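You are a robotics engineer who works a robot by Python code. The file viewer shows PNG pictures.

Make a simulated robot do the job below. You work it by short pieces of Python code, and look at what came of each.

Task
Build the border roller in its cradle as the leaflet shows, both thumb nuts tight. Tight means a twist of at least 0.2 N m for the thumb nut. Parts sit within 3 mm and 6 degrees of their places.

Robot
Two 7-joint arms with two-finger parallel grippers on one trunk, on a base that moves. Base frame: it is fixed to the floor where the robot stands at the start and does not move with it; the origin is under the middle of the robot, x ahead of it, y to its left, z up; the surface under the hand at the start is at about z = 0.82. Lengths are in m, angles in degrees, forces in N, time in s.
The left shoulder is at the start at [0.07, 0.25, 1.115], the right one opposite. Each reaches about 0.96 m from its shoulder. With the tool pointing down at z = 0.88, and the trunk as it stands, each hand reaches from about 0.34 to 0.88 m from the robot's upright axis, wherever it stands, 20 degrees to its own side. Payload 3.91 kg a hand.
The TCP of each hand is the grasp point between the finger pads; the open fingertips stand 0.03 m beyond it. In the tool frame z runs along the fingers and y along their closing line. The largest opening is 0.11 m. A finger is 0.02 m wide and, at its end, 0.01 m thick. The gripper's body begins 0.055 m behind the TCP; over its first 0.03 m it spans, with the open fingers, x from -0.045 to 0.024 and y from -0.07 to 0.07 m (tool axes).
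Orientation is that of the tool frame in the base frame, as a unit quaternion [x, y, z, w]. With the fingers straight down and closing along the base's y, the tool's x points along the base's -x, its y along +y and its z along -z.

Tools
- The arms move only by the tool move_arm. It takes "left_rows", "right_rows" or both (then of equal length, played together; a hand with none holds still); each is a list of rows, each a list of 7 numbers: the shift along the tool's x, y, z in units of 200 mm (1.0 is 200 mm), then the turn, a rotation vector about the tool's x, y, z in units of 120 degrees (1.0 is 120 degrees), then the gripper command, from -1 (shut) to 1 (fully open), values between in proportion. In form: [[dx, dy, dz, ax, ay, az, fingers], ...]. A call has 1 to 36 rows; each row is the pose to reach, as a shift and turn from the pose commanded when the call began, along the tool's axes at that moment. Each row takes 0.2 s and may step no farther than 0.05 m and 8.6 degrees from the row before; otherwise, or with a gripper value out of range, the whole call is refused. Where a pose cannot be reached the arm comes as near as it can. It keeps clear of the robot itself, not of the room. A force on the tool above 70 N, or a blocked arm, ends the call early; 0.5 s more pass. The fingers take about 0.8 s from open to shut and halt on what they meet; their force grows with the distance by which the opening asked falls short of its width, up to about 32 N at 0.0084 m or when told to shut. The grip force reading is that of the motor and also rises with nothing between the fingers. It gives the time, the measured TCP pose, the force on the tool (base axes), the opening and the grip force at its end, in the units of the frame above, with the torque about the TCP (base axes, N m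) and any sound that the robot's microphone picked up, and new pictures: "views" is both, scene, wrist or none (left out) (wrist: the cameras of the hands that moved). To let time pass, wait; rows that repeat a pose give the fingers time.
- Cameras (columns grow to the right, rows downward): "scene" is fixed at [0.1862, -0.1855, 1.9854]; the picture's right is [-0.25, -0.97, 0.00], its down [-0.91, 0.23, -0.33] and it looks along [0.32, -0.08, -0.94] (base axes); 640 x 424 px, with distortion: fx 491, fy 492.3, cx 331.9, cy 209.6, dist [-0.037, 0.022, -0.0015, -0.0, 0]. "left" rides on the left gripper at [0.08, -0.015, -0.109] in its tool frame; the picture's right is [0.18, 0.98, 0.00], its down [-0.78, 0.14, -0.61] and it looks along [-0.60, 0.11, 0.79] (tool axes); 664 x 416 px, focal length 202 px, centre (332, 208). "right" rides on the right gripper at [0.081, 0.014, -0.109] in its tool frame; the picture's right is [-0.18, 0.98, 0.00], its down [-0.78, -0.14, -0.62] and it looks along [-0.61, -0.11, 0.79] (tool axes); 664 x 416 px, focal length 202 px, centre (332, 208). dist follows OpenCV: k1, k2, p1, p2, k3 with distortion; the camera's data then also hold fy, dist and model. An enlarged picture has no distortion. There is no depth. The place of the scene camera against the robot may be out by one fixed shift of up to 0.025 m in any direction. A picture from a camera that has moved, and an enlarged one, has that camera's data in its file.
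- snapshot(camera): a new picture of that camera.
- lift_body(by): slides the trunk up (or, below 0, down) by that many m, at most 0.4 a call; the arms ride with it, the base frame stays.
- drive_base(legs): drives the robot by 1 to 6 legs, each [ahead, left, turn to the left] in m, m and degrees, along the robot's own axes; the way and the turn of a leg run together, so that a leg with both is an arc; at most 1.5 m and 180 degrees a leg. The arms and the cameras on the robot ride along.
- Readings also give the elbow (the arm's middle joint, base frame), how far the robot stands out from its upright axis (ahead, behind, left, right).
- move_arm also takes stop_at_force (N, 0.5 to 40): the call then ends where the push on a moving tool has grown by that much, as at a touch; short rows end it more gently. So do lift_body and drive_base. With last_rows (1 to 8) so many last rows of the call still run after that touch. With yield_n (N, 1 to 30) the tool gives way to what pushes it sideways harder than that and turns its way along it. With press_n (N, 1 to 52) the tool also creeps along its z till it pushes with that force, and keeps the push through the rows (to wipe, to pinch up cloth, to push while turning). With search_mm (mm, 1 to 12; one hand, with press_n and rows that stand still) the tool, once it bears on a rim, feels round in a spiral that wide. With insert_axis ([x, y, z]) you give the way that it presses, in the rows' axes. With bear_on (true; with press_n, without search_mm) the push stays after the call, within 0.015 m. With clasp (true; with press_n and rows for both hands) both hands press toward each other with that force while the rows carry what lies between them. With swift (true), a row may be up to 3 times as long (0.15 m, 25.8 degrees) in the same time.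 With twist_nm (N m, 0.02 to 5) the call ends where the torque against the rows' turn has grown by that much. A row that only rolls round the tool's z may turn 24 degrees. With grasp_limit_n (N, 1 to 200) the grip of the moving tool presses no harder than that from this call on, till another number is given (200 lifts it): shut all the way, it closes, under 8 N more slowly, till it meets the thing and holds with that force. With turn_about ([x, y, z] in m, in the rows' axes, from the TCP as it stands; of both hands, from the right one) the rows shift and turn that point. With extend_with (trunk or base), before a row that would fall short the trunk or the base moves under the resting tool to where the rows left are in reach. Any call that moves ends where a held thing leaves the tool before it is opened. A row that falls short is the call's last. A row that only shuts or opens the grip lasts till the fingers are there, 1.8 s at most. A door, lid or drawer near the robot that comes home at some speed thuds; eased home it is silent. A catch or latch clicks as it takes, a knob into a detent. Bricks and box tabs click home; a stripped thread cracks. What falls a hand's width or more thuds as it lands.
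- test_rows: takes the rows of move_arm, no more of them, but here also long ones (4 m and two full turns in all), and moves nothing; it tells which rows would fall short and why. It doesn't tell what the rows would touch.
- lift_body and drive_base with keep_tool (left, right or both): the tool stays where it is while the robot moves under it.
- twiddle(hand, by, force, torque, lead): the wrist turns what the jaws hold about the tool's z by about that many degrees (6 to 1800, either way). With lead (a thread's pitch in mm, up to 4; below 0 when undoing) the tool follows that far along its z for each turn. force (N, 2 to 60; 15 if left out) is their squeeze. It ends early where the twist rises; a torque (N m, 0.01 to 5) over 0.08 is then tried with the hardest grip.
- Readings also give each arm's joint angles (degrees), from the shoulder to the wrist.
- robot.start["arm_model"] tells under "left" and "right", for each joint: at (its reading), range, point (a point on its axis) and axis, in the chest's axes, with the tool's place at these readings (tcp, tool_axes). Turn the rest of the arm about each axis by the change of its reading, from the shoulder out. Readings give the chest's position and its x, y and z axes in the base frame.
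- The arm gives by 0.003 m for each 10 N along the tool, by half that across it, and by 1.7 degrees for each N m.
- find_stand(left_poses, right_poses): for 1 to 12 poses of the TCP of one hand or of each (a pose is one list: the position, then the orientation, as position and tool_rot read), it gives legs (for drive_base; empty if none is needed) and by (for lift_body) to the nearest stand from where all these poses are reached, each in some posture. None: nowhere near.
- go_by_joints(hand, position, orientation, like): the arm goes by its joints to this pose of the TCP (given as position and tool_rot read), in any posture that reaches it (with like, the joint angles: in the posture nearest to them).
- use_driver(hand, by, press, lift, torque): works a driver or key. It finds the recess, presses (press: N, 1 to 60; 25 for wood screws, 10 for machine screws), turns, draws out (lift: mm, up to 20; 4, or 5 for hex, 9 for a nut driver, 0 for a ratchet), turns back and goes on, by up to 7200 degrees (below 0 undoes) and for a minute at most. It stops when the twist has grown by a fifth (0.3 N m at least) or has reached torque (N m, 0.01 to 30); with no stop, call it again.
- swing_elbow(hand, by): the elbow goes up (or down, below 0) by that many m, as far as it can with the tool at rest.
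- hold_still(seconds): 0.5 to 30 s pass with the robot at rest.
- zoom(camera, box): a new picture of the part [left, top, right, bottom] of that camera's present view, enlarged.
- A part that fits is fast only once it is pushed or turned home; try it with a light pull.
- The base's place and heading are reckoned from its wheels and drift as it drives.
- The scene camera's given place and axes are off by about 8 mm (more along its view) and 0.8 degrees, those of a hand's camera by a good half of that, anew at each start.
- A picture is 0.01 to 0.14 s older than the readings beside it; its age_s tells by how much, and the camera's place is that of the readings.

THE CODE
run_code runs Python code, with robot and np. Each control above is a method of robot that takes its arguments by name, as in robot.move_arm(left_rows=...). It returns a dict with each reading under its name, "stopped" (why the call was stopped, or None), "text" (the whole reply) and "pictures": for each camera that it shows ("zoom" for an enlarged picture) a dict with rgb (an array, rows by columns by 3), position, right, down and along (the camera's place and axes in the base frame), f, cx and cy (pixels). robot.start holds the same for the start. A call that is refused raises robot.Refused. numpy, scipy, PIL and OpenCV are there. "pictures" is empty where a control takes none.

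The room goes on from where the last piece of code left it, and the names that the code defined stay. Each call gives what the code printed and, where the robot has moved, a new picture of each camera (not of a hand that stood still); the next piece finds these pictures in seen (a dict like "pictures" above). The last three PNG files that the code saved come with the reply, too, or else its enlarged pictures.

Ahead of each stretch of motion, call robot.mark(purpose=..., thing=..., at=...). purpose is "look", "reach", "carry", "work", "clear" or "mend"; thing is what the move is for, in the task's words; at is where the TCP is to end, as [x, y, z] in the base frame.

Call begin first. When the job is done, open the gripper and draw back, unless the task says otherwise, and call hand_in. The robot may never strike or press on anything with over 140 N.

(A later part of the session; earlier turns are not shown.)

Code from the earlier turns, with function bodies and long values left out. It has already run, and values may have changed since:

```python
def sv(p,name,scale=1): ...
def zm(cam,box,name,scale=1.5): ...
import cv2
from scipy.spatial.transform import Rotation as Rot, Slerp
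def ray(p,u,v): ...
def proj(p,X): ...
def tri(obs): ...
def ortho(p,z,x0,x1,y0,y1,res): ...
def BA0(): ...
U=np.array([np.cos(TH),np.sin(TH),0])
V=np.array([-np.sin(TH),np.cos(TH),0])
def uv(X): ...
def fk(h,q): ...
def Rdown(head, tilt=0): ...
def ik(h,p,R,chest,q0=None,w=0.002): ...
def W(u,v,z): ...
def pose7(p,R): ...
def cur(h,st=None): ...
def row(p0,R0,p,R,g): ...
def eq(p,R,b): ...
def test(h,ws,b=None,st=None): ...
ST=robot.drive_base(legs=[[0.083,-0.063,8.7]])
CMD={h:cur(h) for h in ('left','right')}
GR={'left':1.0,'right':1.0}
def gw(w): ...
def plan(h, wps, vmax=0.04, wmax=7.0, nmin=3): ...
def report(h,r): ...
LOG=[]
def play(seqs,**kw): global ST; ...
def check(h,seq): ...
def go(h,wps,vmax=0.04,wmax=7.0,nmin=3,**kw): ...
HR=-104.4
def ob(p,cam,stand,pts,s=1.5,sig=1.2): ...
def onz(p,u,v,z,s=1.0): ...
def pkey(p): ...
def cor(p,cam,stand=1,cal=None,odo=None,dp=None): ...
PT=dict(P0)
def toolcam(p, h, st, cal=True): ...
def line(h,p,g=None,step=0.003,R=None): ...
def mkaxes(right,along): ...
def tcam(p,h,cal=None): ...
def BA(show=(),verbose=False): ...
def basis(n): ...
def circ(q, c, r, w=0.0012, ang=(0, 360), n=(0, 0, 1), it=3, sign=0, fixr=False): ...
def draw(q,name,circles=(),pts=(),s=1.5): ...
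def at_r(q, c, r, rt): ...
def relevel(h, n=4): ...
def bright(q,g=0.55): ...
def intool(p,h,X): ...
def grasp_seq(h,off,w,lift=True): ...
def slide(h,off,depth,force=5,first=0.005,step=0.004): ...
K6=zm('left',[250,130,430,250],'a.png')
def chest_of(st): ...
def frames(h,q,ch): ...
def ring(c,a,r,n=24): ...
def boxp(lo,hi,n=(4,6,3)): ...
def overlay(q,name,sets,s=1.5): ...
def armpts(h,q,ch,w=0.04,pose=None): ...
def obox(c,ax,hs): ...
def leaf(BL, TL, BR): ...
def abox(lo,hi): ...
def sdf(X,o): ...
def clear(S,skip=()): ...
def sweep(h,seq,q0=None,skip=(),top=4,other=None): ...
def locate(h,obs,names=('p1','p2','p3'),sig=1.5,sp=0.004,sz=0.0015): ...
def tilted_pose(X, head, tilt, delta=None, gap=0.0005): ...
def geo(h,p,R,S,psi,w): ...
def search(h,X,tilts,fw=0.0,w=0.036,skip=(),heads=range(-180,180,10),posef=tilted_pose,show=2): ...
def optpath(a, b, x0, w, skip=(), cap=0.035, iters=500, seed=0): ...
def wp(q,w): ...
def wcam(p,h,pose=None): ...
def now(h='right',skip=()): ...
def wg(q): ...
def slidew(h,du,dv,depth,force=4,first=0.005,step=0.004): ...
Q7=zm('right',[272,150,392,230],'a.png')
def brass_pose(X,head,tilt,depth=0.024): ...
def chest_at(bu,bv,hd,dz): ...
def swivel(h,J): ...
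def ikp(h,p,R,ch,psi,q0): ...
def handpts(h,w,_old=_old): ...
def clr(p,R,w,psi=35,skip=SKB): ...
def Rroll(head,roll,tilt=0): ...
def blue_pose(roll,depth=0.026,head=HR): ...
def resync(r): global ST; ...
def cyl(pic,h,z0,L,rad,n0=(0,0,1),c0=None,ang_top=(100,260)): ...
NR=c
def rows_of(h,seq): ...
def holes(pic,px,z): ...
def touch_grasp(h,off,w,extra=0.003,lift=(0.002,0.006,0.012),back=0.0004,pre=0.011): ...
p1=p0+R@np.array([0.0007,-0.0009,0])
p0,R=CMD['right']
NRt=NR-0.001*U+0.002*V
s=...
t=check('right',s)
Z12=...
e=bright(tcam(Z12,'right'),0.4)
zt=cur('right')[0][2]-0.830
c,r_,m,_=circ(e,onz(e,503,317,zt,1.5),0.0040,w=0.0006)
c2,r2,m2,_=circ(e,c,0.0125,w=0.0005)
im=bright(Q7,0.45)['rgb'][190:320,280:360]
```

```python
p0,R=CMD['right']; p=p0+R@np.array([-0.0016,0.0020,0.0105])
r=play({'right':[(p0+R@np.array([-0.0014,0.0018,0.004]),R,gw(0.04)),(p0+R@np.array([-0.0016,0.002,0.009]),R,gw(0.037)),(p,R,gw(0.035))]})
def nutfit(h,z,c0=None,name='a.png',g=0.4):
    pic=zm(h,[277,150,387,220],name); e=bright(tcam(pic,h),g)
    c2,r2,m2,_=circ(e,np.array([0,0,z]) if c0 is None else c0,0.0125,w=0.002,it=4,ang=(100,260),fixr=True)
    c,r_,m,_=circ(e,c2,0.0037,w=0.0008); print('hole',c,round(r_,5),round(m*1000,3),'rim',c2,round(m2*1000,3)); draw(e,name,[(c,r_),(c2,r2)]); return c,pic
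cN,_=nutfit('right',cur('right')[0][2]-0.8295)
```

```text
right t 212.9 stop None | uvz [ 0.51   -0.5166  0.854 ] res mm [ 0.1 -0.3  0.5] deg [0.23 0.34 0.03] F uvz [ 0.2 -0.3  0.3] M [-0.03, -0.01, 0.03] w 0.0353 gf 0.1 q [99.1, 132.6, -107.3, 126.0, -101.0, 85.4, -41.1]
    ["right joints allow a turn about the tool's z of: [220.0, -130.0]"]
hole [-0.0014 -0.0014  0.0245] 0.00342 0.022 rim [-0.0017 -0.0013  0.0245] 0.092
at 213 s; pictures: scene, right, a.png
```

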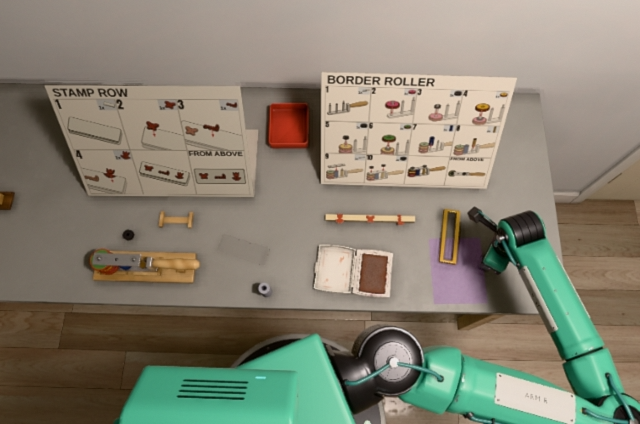

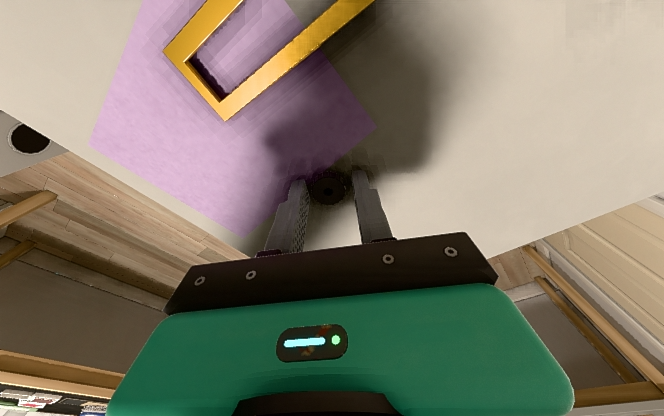

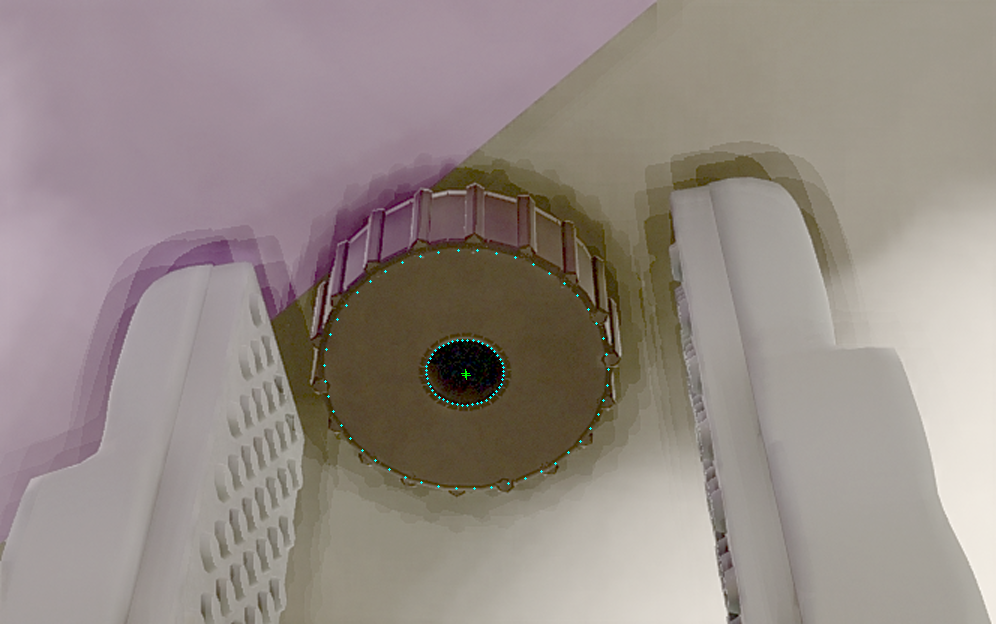

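```python
p0,R=CMD['right']; p=p0+R@np.array([-0.0016,-0.0008,0.0022])
r=play({'right':[(p,R,gw(0.033)),(p,R,gw(0.029)),(p,R,gw(0.022)),(p,R,-1),(p,R,-1),(p,R,-1)]})
cN,picN=nutfit('right',cur('right')[0][2]-0.8292)
e=bright(tcam(picN,'right'),0.4)
for pic,z,c0 in ((Z12,0.0325,np.array([-0.0013,0.002,0.0325])),(picN,cN[2],cN)):
    print(circ(bright(tcam(pic,'right'),0.4),c0,0.0128,w=0.0005,ang=(95,265))[:3],circ(bright(tcam(pic,'right'),0.4),c0,0.0034,w=0.0003,sign=1)[:3])
```

```text
right t 214.4 stop None | uvz [ 0.5082 -0.516   0.8509] res mm [-0.2  1.3 -0.4] deg [0.12 0.3  0.03] F uvz [-0.4 -0.4  0.2] M [0.02, 0.0, 0.03] w 0.0259 gf 31.4 q [98.9, 132.8, -107.6, 126.1, -101.3, 84.9, -41.0]
    ["right joints allow a turn about the tool's z of: [220.0, -130.0]"]
hole [-0.0004 -0.0005  0.0217] 0.0037 0.08 rim [-0.0005 -0.0002  0.0217] 0.105
(array([-0.0008,  0.0021,  0.0325]), np.float64(0.012854614809632691), 7.309107388712554e-05) (array([-0.0011,  0.002 ,  0.0325]), np.float64(0.003383459101247063), 2.768131254227515e-05)
(array([ 0.0001, -0.0002,  0.0217]), np.float64(0.012990311850461723), 5.301142920195994e-05) (array([-0.0002, -0.0002,  0.0217]), np.float64(0.0034245705289066793), 2.7079195039854224e-05)
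at 214 s; pictures: scene, right, a.png
```

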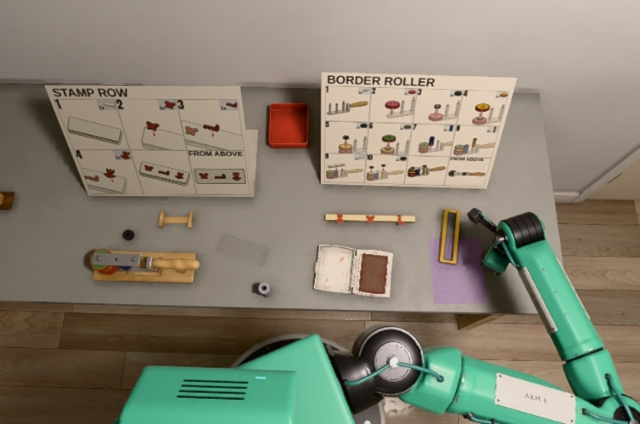

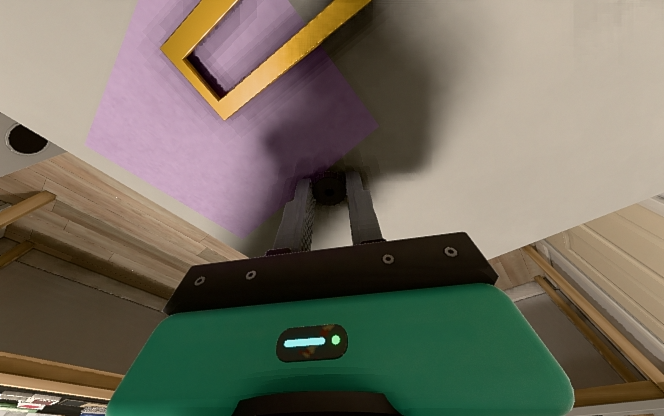

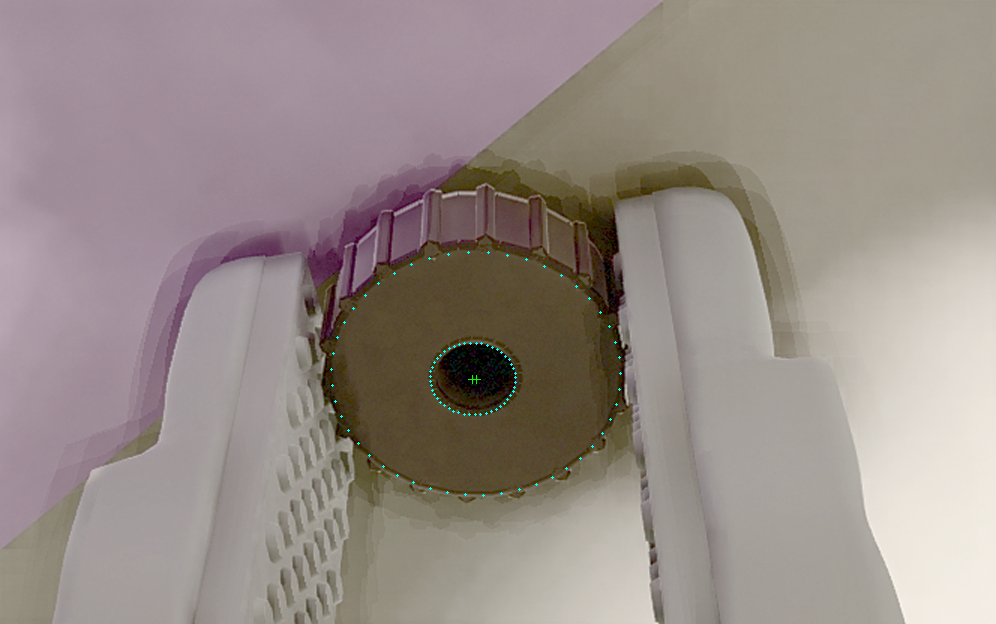

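```python
import inspect
print(ST['text'])
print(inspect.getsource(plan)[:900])
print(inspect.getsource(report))
p0,R0=CMD['right']
seq=line('right',p0+[0,0,0.012],step=0.004)
wps=[(p0+[0,0,0.03],R0,-1),wg([0.56,-0.40,0.95,-130,0]),wg([0.59,-0.2,0.97,-122,0]),wg([0.505,0.24,0.975,HR,0]),wg([0.4855,0.310,0.945,HR,0])]
s=plan('right',wps)
print(check('right',s)); q=sweep('right',s)
print(robot.start['arm_model']['right'])
```

```text
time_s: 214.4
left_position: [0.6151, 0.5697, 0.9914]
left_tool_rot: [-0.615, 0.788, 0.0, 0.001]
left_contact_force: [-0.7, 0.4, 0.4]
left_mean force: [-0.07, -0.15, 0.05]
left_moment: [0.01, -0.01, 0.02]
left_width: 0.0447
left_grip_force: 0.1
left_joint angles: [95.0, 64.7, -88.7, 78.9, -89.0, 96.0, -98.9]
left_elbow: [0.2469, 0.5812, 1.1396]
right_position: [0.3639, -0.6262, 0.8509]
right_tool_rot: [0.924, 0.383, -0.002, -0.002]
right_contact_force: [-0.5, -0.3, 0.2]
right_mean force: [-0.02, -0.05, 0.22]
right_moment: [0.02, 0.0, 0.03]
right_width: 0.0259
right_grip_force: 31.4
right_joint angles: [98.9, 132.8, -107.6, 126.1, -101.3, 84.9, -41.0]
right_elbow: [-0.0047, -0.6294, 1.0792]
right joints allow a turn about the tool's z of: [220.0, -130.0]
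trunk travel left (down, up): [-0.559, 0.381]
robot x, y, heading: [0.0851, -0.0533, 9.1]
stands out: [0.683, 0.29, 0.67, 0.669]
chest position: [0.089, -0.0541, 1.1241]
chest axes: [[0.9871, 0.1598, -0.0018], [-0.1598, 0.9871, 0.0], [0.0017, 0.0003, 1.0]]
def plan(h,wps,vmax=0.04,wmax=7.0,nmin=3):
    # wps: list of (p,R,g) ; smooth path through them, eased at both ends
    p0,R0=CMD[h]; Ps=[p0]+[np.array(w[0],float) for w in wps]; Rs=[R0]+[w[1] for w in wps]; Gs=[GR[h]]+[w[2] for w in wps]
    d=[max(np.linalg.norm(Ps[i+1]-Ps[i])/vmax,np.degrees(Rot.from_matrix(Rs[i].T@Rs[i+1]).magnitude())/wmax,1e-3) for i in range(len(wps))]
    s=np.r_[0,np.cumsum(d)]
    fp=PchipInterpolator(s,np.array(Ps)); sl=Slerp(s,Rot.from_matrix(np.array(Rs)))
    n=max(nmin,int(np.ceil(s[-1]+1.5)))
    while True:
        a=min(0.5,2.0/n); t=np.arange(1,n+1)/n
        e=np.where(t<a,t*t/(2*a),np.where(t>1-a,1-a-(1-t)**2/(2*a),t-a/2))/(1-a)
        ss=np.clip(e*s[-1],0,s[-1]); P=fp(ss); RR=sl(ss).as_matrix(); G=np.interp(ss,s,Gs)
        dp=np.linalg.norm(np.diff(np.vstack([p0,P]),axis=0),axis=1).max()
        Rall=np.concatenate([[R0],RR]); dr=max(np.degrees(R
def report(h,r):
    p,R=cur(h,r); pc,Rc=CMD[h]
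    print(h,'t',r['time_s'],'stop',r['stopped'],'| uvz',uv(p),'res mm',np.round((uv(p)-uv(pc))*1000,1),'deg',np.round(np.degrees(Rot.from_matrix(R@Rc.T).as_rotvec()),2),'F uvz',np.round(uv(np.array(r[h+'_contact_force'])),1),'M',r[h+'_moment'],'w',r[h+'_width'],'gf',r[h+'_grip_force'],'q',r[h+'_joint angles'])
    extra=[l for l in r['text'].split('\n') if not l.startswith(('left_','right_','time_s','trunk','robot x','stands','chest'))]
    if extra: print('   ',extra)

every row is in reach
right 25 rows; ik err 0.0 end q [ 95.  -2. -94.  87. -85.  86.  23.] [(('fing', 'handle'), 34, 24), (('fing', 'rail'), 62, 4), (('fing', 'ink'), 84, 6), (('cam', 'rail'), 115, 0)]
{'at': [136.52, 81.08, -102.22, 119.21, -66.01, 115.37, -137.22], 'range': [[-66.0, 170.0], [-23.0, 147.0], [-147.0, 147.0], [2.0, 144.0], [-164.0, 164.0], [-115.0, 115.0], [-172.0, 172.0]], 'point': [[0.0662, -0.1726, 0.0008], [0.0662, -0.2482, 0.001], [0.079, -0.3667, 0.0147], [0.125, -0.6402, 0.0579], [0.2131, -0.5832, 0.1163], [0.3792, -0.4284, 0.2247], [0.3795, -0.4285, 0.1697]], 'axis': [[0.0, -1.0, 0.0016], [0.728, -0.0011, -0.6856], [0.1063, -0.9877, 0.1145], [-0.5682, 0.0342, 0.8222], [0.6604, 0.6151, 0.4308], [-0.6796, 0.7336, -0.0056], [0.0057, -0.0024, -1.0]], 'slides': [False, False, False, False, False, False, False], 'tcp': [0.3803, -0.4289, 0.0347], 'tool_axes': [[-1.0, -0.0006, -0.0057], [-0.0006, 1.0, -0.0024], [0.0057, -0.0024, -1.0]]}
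at 214 s; pictures: scene
```

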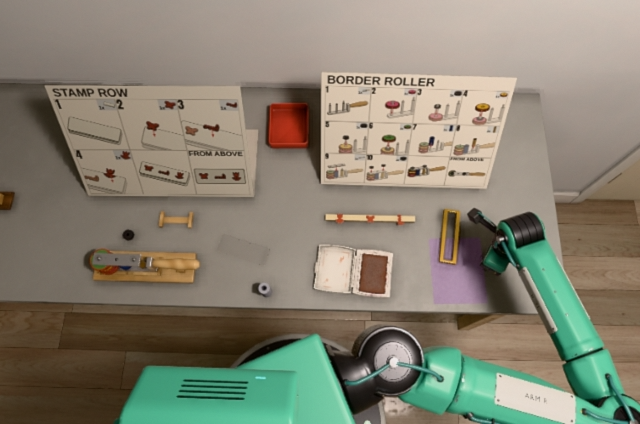

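```python
z=zm('scene',[315,135,425,195],'a.png'); z=zm('scene',[400,135,500,195],'b.png'); z=zm('right',[230,120,430,250],'c.png')
```

```text
at 214 s; pictures: a.png, b.png, c.png
```

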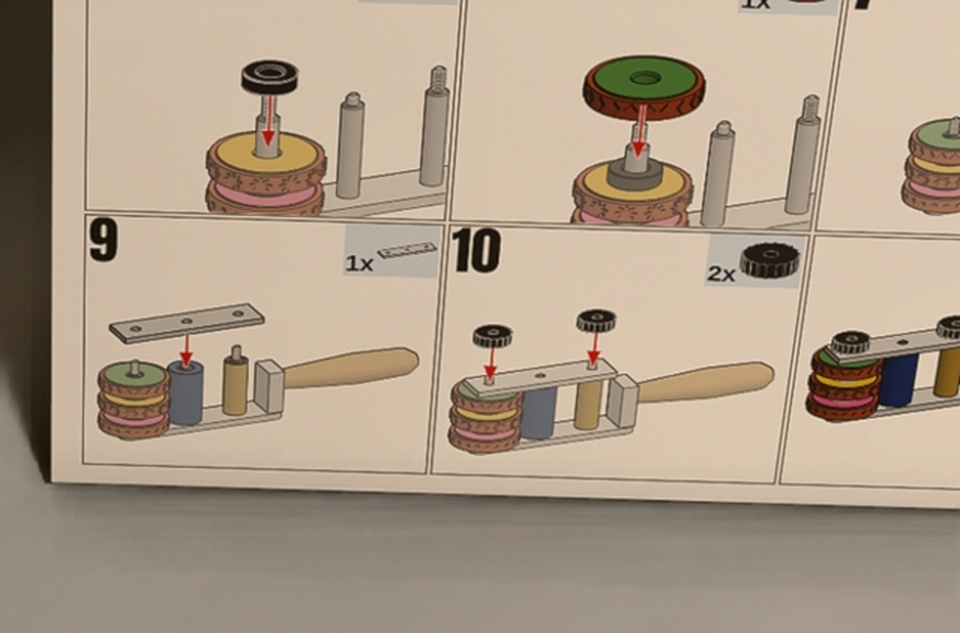

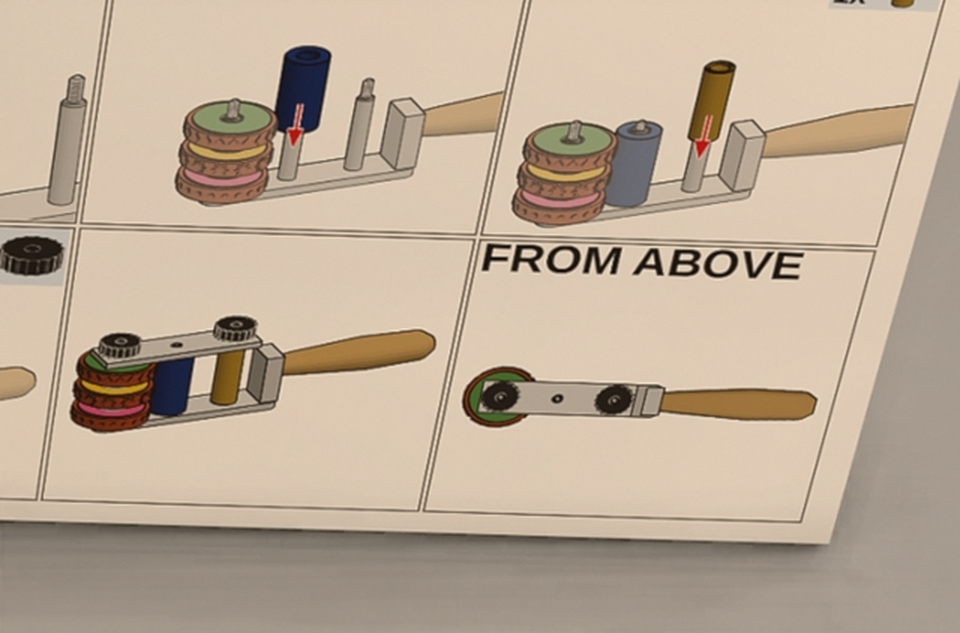

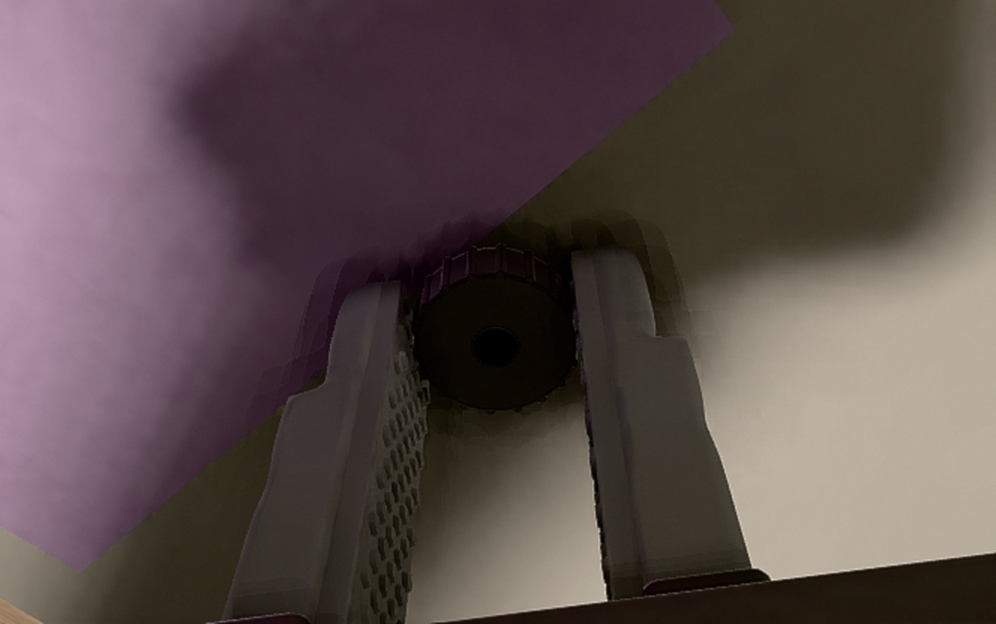

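```python
p0,R0=CMD['right']
robot.mark(purpose='carry',thing='thumb nut',at=W(0.4855,0.310,0.968).tolist())
pre=[(p0+[0,0,dz],R0,-1) for dz in (0.002,0.007,0.016)]
CMD['right']=(pre[-1][0],R0)
s=plan('right',[(p0+[0,0,0.04],R0,-1),wg([0.56,-0.40,0.95,-130,0]),wg([0.59,-0.2,0.97,-122,0]),wg([0.505,0.22,0.978,HR,0]),wg([0.4855,0.310,0.968,HR,0])])
CMD['right']=(p0,R0)
s=pre+s
t=check('right',s); print(t); sweep('right',s)
if 'every row is in reach' in t:
    r=play({'right':s})
    pa=zm('right',[230,100,430,300],'a.png')
    c,pic=nutfit('right',0.0215,name='b.png')
```

```text
every row is in reach
right 28 rows; ik err 0.0 end q [ 97.  -2. -93.  87. -83.  87.  22.] [(('fing', 'handle'), 57, 27), (('fing', 'rail'), 61, 7), (('fing', 'ink'), 84, 9), (('cam', 'rail'), 108, 0)]
right t 221.1 stop None | uvz [0.4847 0.3093 0.9677] res mm [-0.8 -0.7 -0.3] deg [ 0.23 -0.11 -0.14] F uvz [ 0.1 -0.4  0.9] M [0.03, 0.0, 0.02] w 0.0259 gf 32.0 q [96.7, -2.1, -92.2, 88.1, -83.6, 87.6, 23.6]
    ["right joints allow a turn about the tool's z of: [150.0, -190.0]"]
hole [-0.     -0.0002  0.0215] 0.00402 0.047 rim [-0.0005 -0.0003  0.0215] 0.147
at 221 s; pictures: scene, right, a.png, b.png
```

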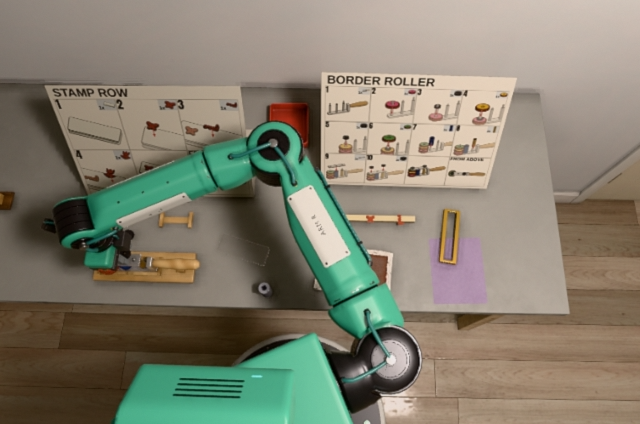

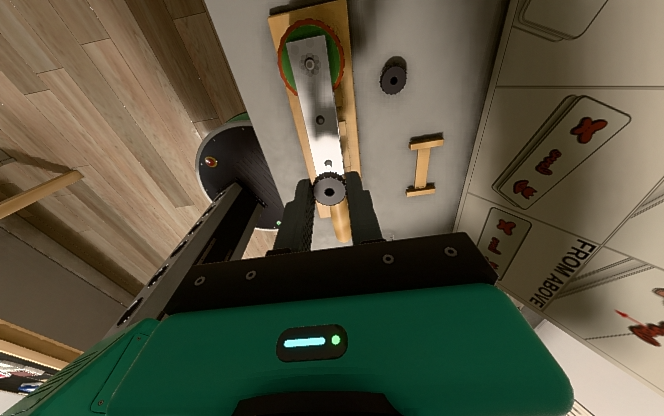

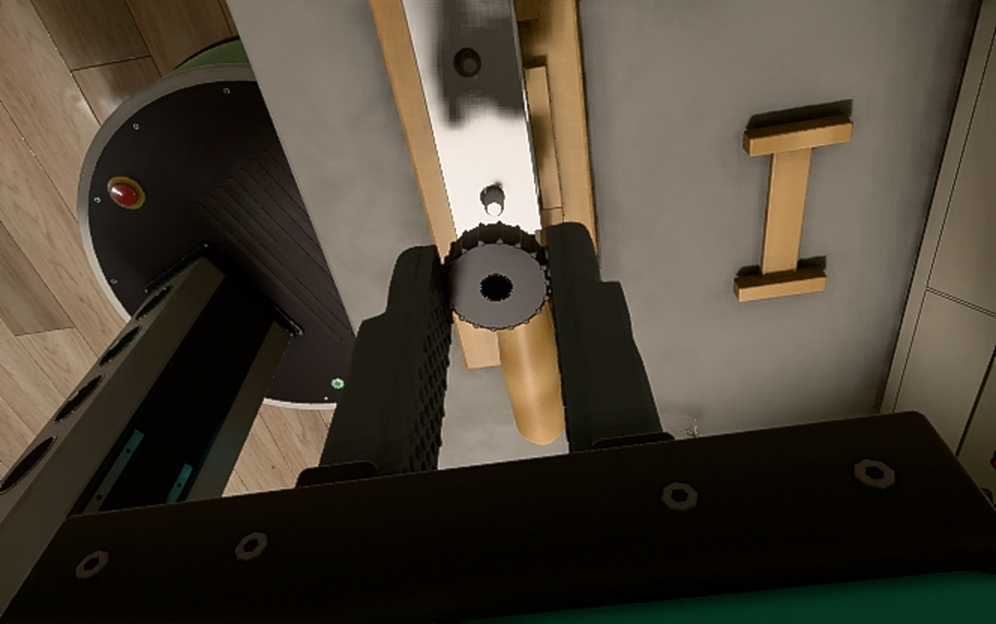

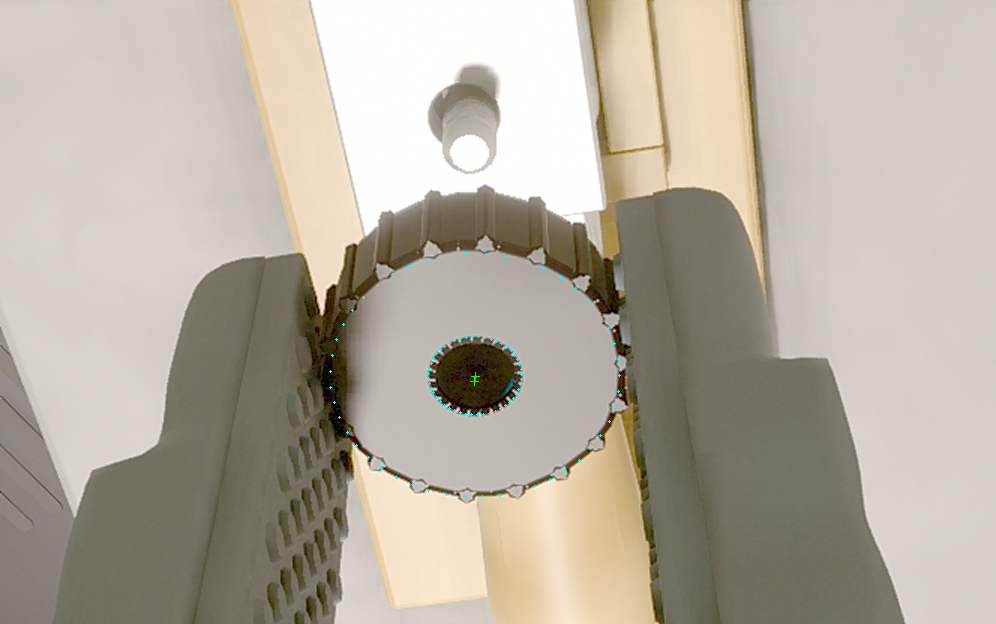

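```python
pb=pic
pc=zm('right',[270,35,430,135],'a.png')
P,R=cur('right')
t=tcam(pb,'right')
zt=P[2]-PT['p3s'][2]
for dz in (-0.0015,0,0.0015): print(dz, onz(t,469,152,zt+dz,1.5))
c3,r3,m3,_=circ(t,onz(t,469,152,zt,1.5),0.0022,w=0.0006); print(c3,r3,m3)
print({k:uv(PT[k]) for k in ('p1s','p2s','p3s','nutL')})
print(proj(wcam(pc,'right'),np.array([PT[k] for k in ('p1s','p2s','nutL')]))*1.5)
```

```text
-0.0015 [ 0.0002 -0.0011  0.0646]
0 [-0.0005 -0.0012  0.0661]
0.0015 [-0.0012 -0.0014  0.0676]
[-0.0006 -0.0012  0.0661] 0.0020535896357454296 2.358094237106794e-05
{'p1s': array([0.4883, 0.3865, 0.9021]), 'p2s': array([0.4876, 0.3468, 0.8943]), 'p3s': array([0.4871, 0.3069, 0.9016]), 'nutL': array([0.5649, 0.3573, 0.83  ])}
[[279.7261 207.0118]
 [343.8769 548.1174]
 [791.5403 293.3441]]
at 221 s; pictures: a.png
```

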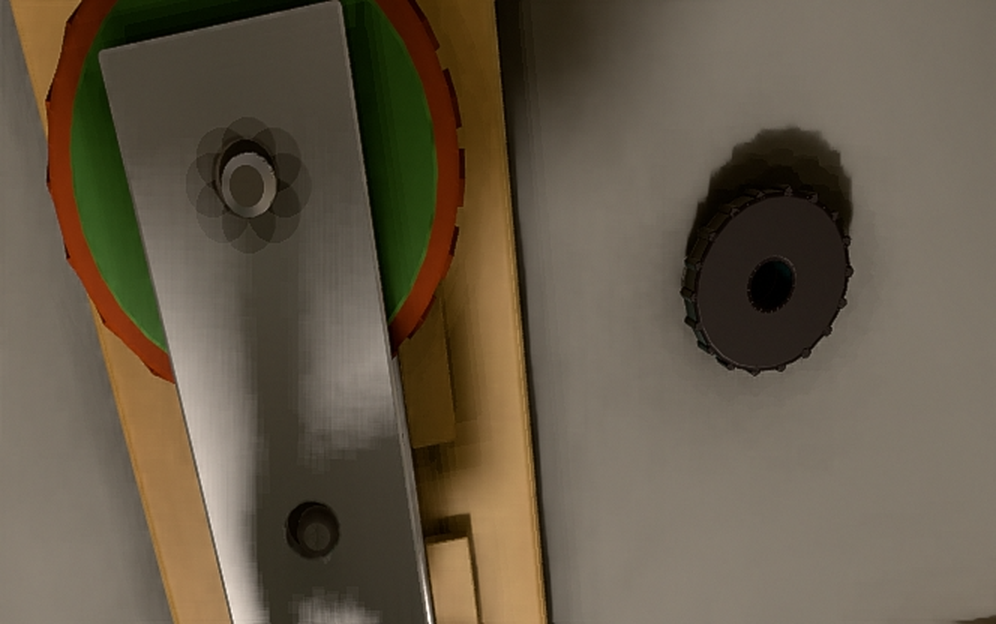

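```python
out,(Pf,Rf)=locate('right',[(pc,{'p1s':(249,186),'p2s':(317,534),'nutL':(771,284)}),(pb,{'p3s':(469,152)})],('p1s','p2s','p3s'))
print(uv(Pf)); print(np.degrees(Rot.from_matrix(Rf@Rdown(HR).T).as_rotvec()))
print(R)
print(uv(P+R@out['p3s']), uv(P+R@out['p1s']))
```

```text
pose fix mm [ 3.2 -2.6 -0.6] deg [ 0.06 -0.16  0.23] res [-0.6  0.5  0.   0.6  0.5 -0.4  0.3 -0.7]
{'p1s': array([0.0794, 0.0003, 0.0655]), 'p2s': array([ 0.0397, -0.0005,  0.0731]), 'p3s': array([-0.0001, -0.0011,  0.0655])}
[0.4879 0.3067 0.9671]
[ 0.2919 -0.2695  0.0852]
[[ 0.2511  0.968   0.0019]
 [ 0.968  -0.2511  0.004 ]
 [ 0.0044  0.0009 -1.    ]]
[0.4837 0.3094 0.9022] [0.4852 0.389  0.9025]
at 221 s; pictures: none, as the robot has not moved
```

```python
p0,R0=CMD['right']
d=R@(out['p3s']-np.array([-0.0003,-0.0003,0.0655])); d[2]=0; print(uv(d))
tgt=p0+d+[0,0,-0.031]
robot.mark(purpose='carry',thing='thumb nut',at=(tgt-[0,0,0.005]).tolist())
r=go('right',[(tgt,R0,-1)],vmax=0.012)
pc=zm('right',[260,0,460,125],'a.png')
c,pb=nutfit('right',0.0215,name='b.png')
print(proj(wcam(pc,'right'),np.array([PT[k] for k in ('p1s','p2s','nutL')]))*1.5)
```

```text
[-0.0008  0.0002  0.    ]
right t 222.8 stop None | uvz [0.4853 0.3091 0.9383] res mm [ 0.6 -1.1  1.3] deg [ 0.07 -0.09 -0.14] F uvz [ 0.   1.  -0.7] M [0.0, -0.03, 0.05] w 0.0259 gf 31.9 q [94.5, -2.1, -94.2, 88.6, -85.8, 85.5, 23.9]
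    ["right joints allow a turn about the tool's z of: [150.0, -190.0]"]
hole [-0.0003 -0.0001  0.0215] 0.00373 0.103 rim [-0.0005 -0.0004  0.0215] 0.136
[[252.8906 350.9478]
 [316.3921 664.158 ]
 [721.2388 423.3282]]
at 223 s; pictures: scene, right, a.png, b.png
```

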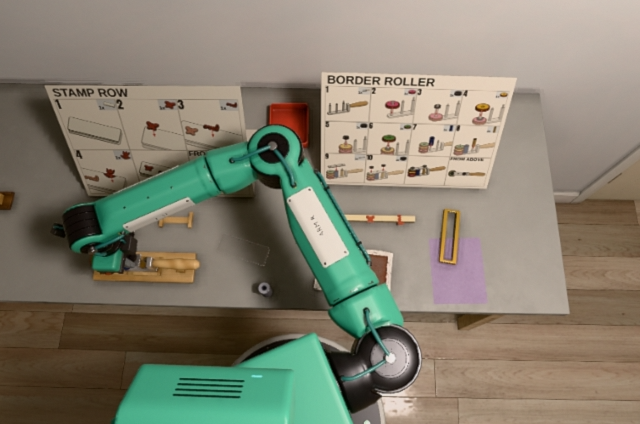

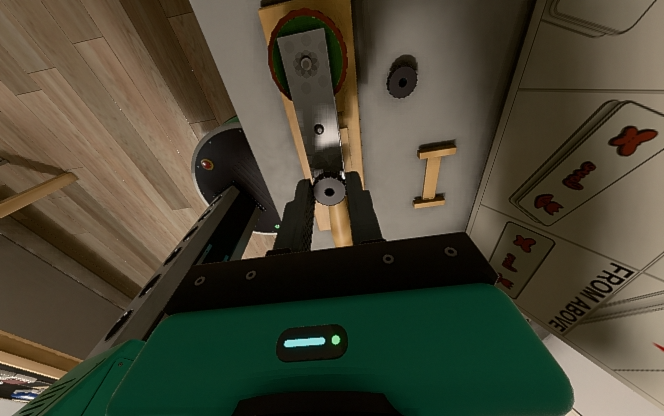

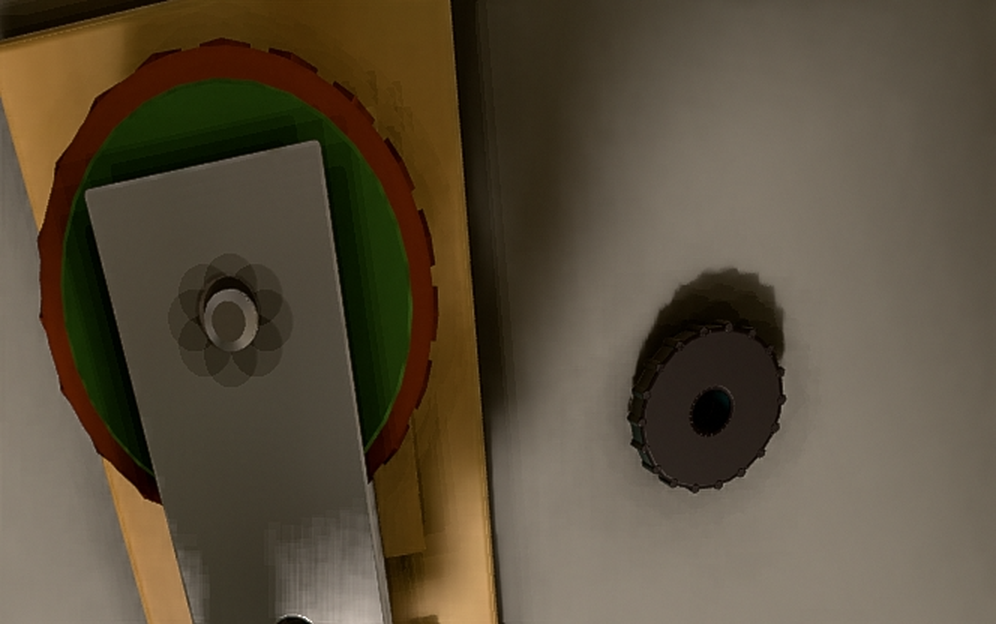

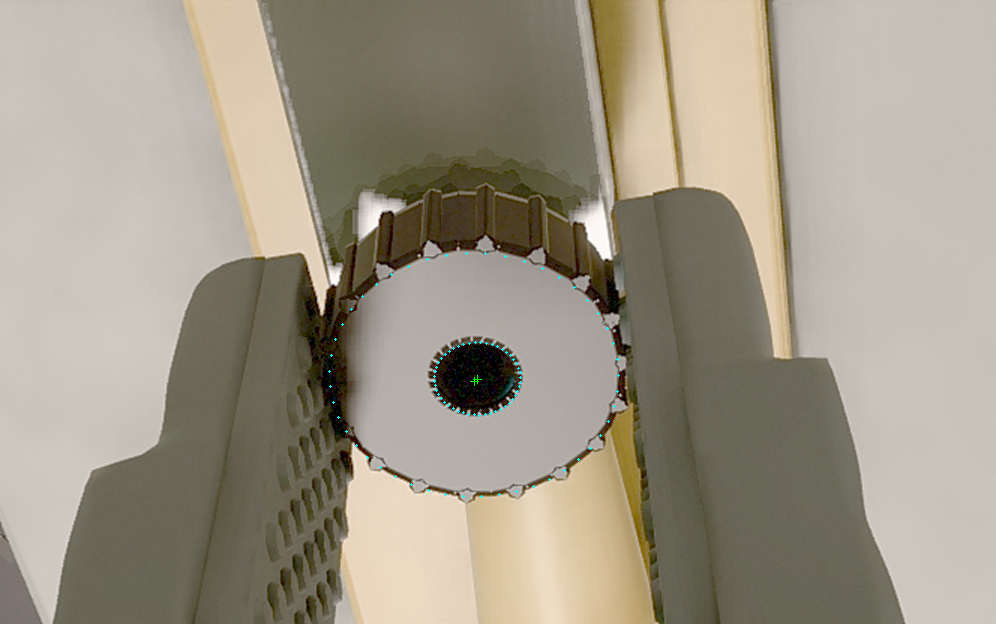

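```python
pd=zm('right',[280,100,390,170],'a.png')
print(proj(wcam(pd,'right'),np.array([PT[k] for k in ('p2s',)]))*1.5)
```

```text
[[395.9185 297.2085]]
at 223 s; pictures: a.png
```

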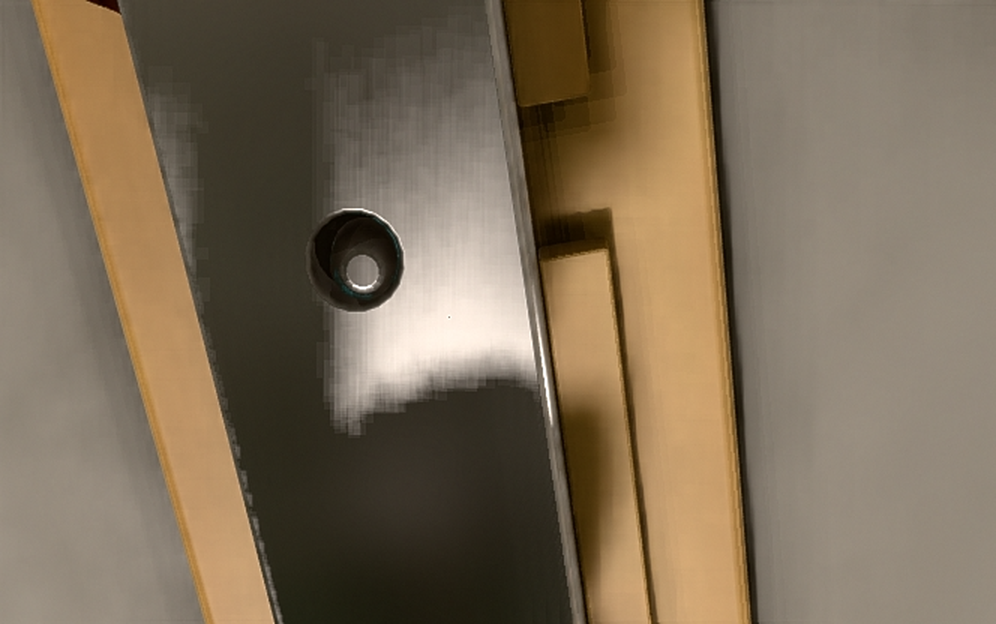

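```python
out,(Pf,Rf)=locate('right',[(pc,{'p1s':(230,321),'nutL':(712,410)}),(pd,{'p2s':(362,272)})],('p1s','p2s','p3s'))
P,R=cur('right'); print(uv(P+R@out['p3s']))
```

```text
pose fix mm [ 2.2 -3.2 -1.9] deg [ 0.05 -0.11  0.19] res [-0.6  1.6  0.3 -0.4  0.4 -1.1]
{'p1s': array([0.0805, 0.0009, 0.0346]), 'p2s': array([0.0408, 0.0001, 0.0423]), 'p3s': array([ 0.0009, -0.0005,  0.0348])}
[0.4849 0.3101 0.9035]
at 223 s; pictures: none, as the robot has not moved
```

```python
robot.mark(purpose='carry',thing='thumb nut',at=W(0.485,0.3103,0.932).tolist())
r=slidew('right',-0.0002,0.0012,0.010,force=3,first=0.002,step=0.0015)
print(r['right_mean force'])
pc=zm('right',[260,0,460,125],'a.png')
pd=zm('right',[280,100,390,170],'b.png')
c,pb=nutfit('right',0.0215,name='c.png')
```

```text
right t 224.5 stop stopped in row 6 (right hand): the force on the tool changed by as much as was asked; the commanded pose now lies on the row's line, as far along as the tool got | uvz [0.4829 0.3139 0.931 ] res mm [0. 0. 0.] deg [ 0.07 -0.09 -0.14] F uvz [ 1.  -0.6  0.2] M [-0.03, 0.01, -0.01] w 0.0259 gf 31.7 q [94.1, -2.7, -94.6, 87.9, -86.1, 85.2, 23.9]
    ["right joints allow a turn about the tool's z of: [150.0, -190.0]", "stopped in row 6 (right hand): the force on the tool changed by as much as was asked; the commanded pose now lies on the row's line, as far along as the tool got"]
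Traceback (most recent call last):
  File "code122", line 3, in <module>
    print(r['right_mean force'])
          ~^^^^^^^^^^^^^^^^^^^^
KeyError: 'right_mean force'
at 225 s; pictures: scene, right
```

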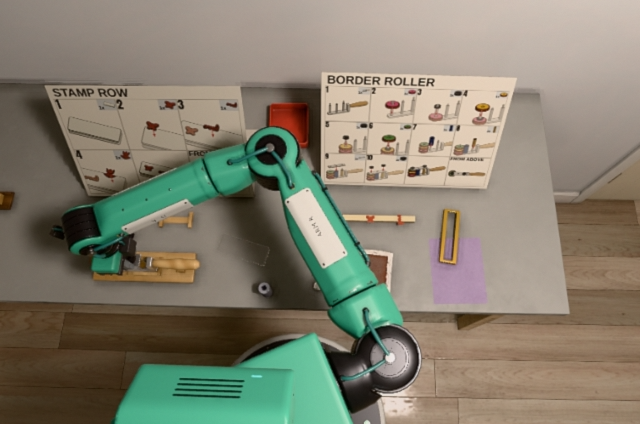

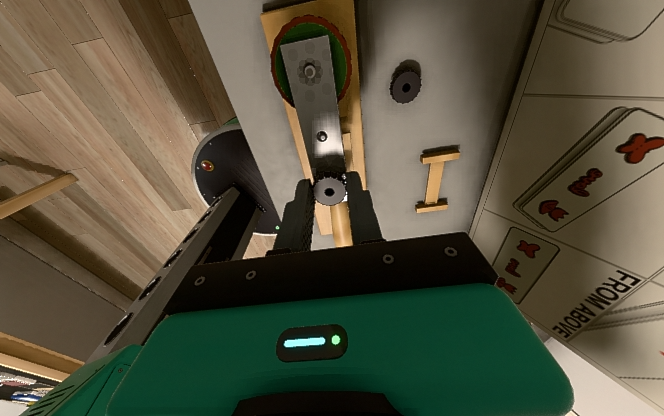

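```python
pc=zm('right',[260,0,460,125],'a.png')
pd=zm('right',[280,100,390,170],'b.png')
c,pb=nutfit('right',0.0215,name='c.png')
print(ST['text'])
```

```text
hole [-0.0004 -0.0001  0.0215] 0.00374 0.107 rim [-0.0005 -0.0001  0.0215] 0.152
time_s: 224.5
left_position: [0.616, 0.5718, 0.9891]
left_tool_rot: [-0.615, 0.788, -0.001, 0.001]
left_contact_force: [-0.3, 0.2, 0.7]
left_moment: [0.01, -0.02, 0.01]
left_width: 0.0447
left_grip_force: 0.2
left_joint angles: [95.1, 65.0, -88.6, 79.6, -89.0, 96.0, -98.5]
left_elbow: [0.2442, 0.5822, 1.1403]
right_position: [0.5458, 0.1839, 0.931]
right_tool_rot: [0.791, 0.612, 0.001, 0.0]
right_contact_force: [0.8, -0.8, 0.2]
right_moment: [-0.03, 0.01, -0.01]
right_width: 0.0259
right_grip_force: 31.7
right_joint angles: [94.1, -2.7, -94.6, 87.9, -86.1, 85.2, 23.9]
right_elbow: [0.5798, -0.1873, 1.1536]
right joints allow a turn about the tool's z of: [150.0, -190.0]
trunk travel left (down, up): [-0.561, 0.379]
robot x, y, heading: [0.0851, -0.0533, 9.1]
stands out: [0.683, 0.29, 0.673, 0.31]
chest position: [0.0905, -0.0503, 1.1251]
chest axes: [[0.9871, 0.1598, -0.004], [-0.1598, 0.9871, -0.0023], [0.0036, 0.0029, 1.0]]
stopped in row 6 (right hand): the force on the tool changed by as much as was asked; the commanded pose now lies on the row's line, as far along as the tool got
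at 225 s; pictures: a.png, b.png, c.png
```

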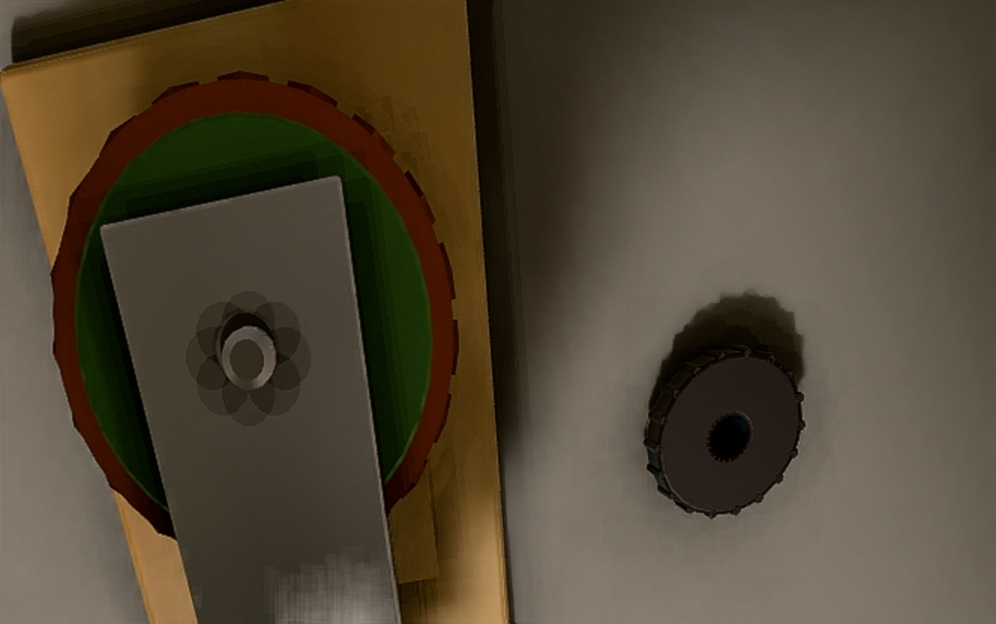

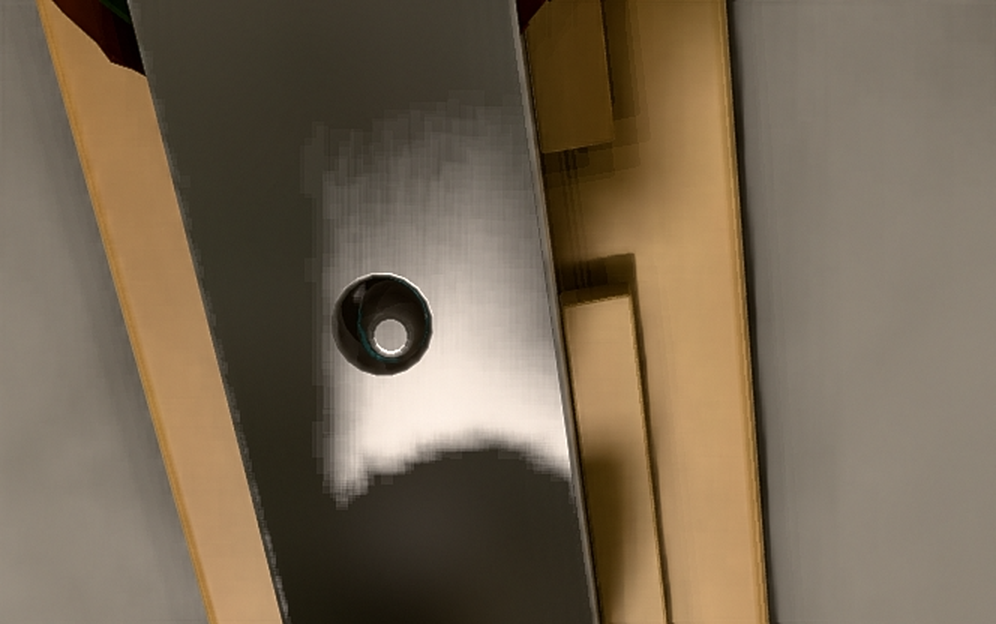

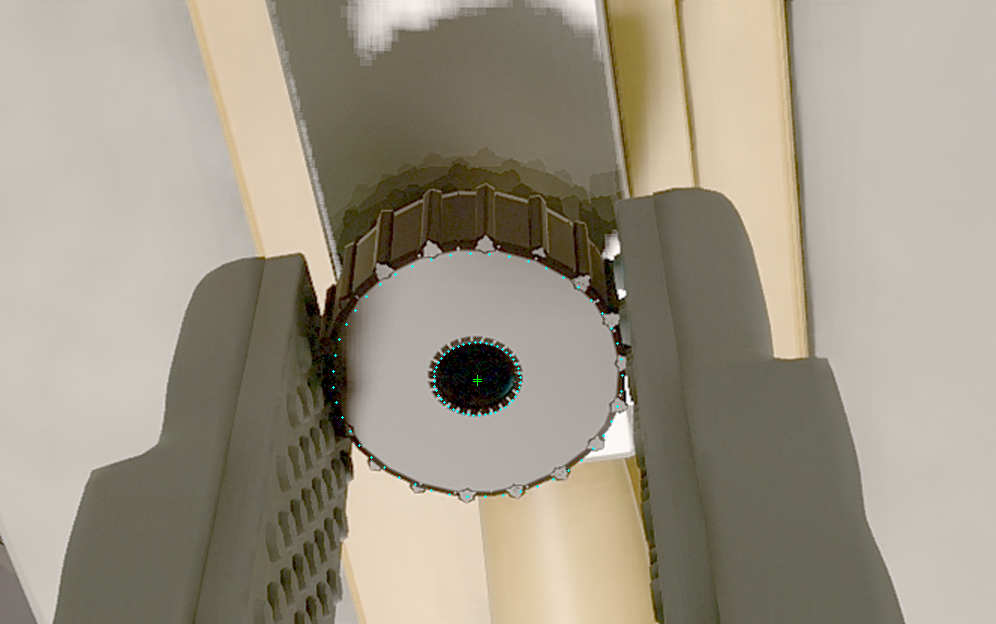

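```python
out,(Pf,Rf)=locate('right',[(pc,{'p1s':(247,358),'nutL':(729,436)}),(pd,{'p2s':(390,336)})],('p1s','p2s','p3s'))
P,R=cur('right'); print(uv(P+R@out['p3s']))
print([ (np.round(uv(l[1][0]),4),np.round(uv(l[2][0]),4)) for l in LOG[-4:]])
```

```text
pose fix mm [ 2.7 -4.4 -0.8] deg [ 0.11 -0.24  0.2 ] res [-0.2  1.6  0.8 -0.7 -0.1 -0.8]
{'p1s': array([0.0769, 0.0026, 0.0285]), 'p2s': array([0.0372, 0.0018, 0.0361]), 'p3s': array([-0.0026,  0.0013,  0.0286])}
[0.4842 0.3113 0.9024]
[(array([ 0.5084, -0.5173,  0.8513]), array([ 0.5082, -0.516 ,  0.8509])), (array([0.4855, 0.31  , 0.968 ]), array([0.4847, 0.3093, 0.9677])), (array([0.4847, 0.3102, 0.937 ]), array([0.4853, 0.3091, 0.9383])), (array([0.4829, 0.3139, 0.931 ]), array([0.4829, 0.3139, 0.931 ]))]
at 225 s; pictures: none, as the robot has not moved
```

```python
robot.mark(purpose='carry',thing='thumb nut',at=W(0.4843,0.3115,0.930).tolist())
d=np.array([-0.0020,0.0013,0])
rows=[list(d*k/0.2)+[0,0,0,-1] for k in (0.35,0.7,1,1,1)]
r=robot.move_arm(right_rows=rows,press_n=2.5); ST=r; CMD['right']=(cur('right')[0],CMD['right'][1]); report('right',r); print(r.get('right_mean force'))
pc=zm('right',[260,0,460,125],'a.png')
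pd=zm('right',[280,100,390,170],'b.png')
c,pb=nutfit('right',0.0215,name='c.png')
```

```text
right t 225.7 stop None | uvz [0.4841 0.3108 0.9319] res mm [0. 0. 0.] deg [ 0.23 -0.11 -0.14] F uvz [-0.5  1.7  3.4] M [0.05, 0.02, 0.04] w 0.0259 gf 31.2 q [94.0, -2.3, -94.6, 88.3, -86.2, 85.1, 23.9]
    ["right joints allow a turn about the tool's z of: [150.0, -190.0]"]
[-0.85, 0.96, 2.62]
hole [-0.     -0.0002  0.0215] 0.00401 0.045 rim [-0.0005 -0.      0.0215] 0.124
at 226 s; pictures: scene, a.png, b.png, c.png
```

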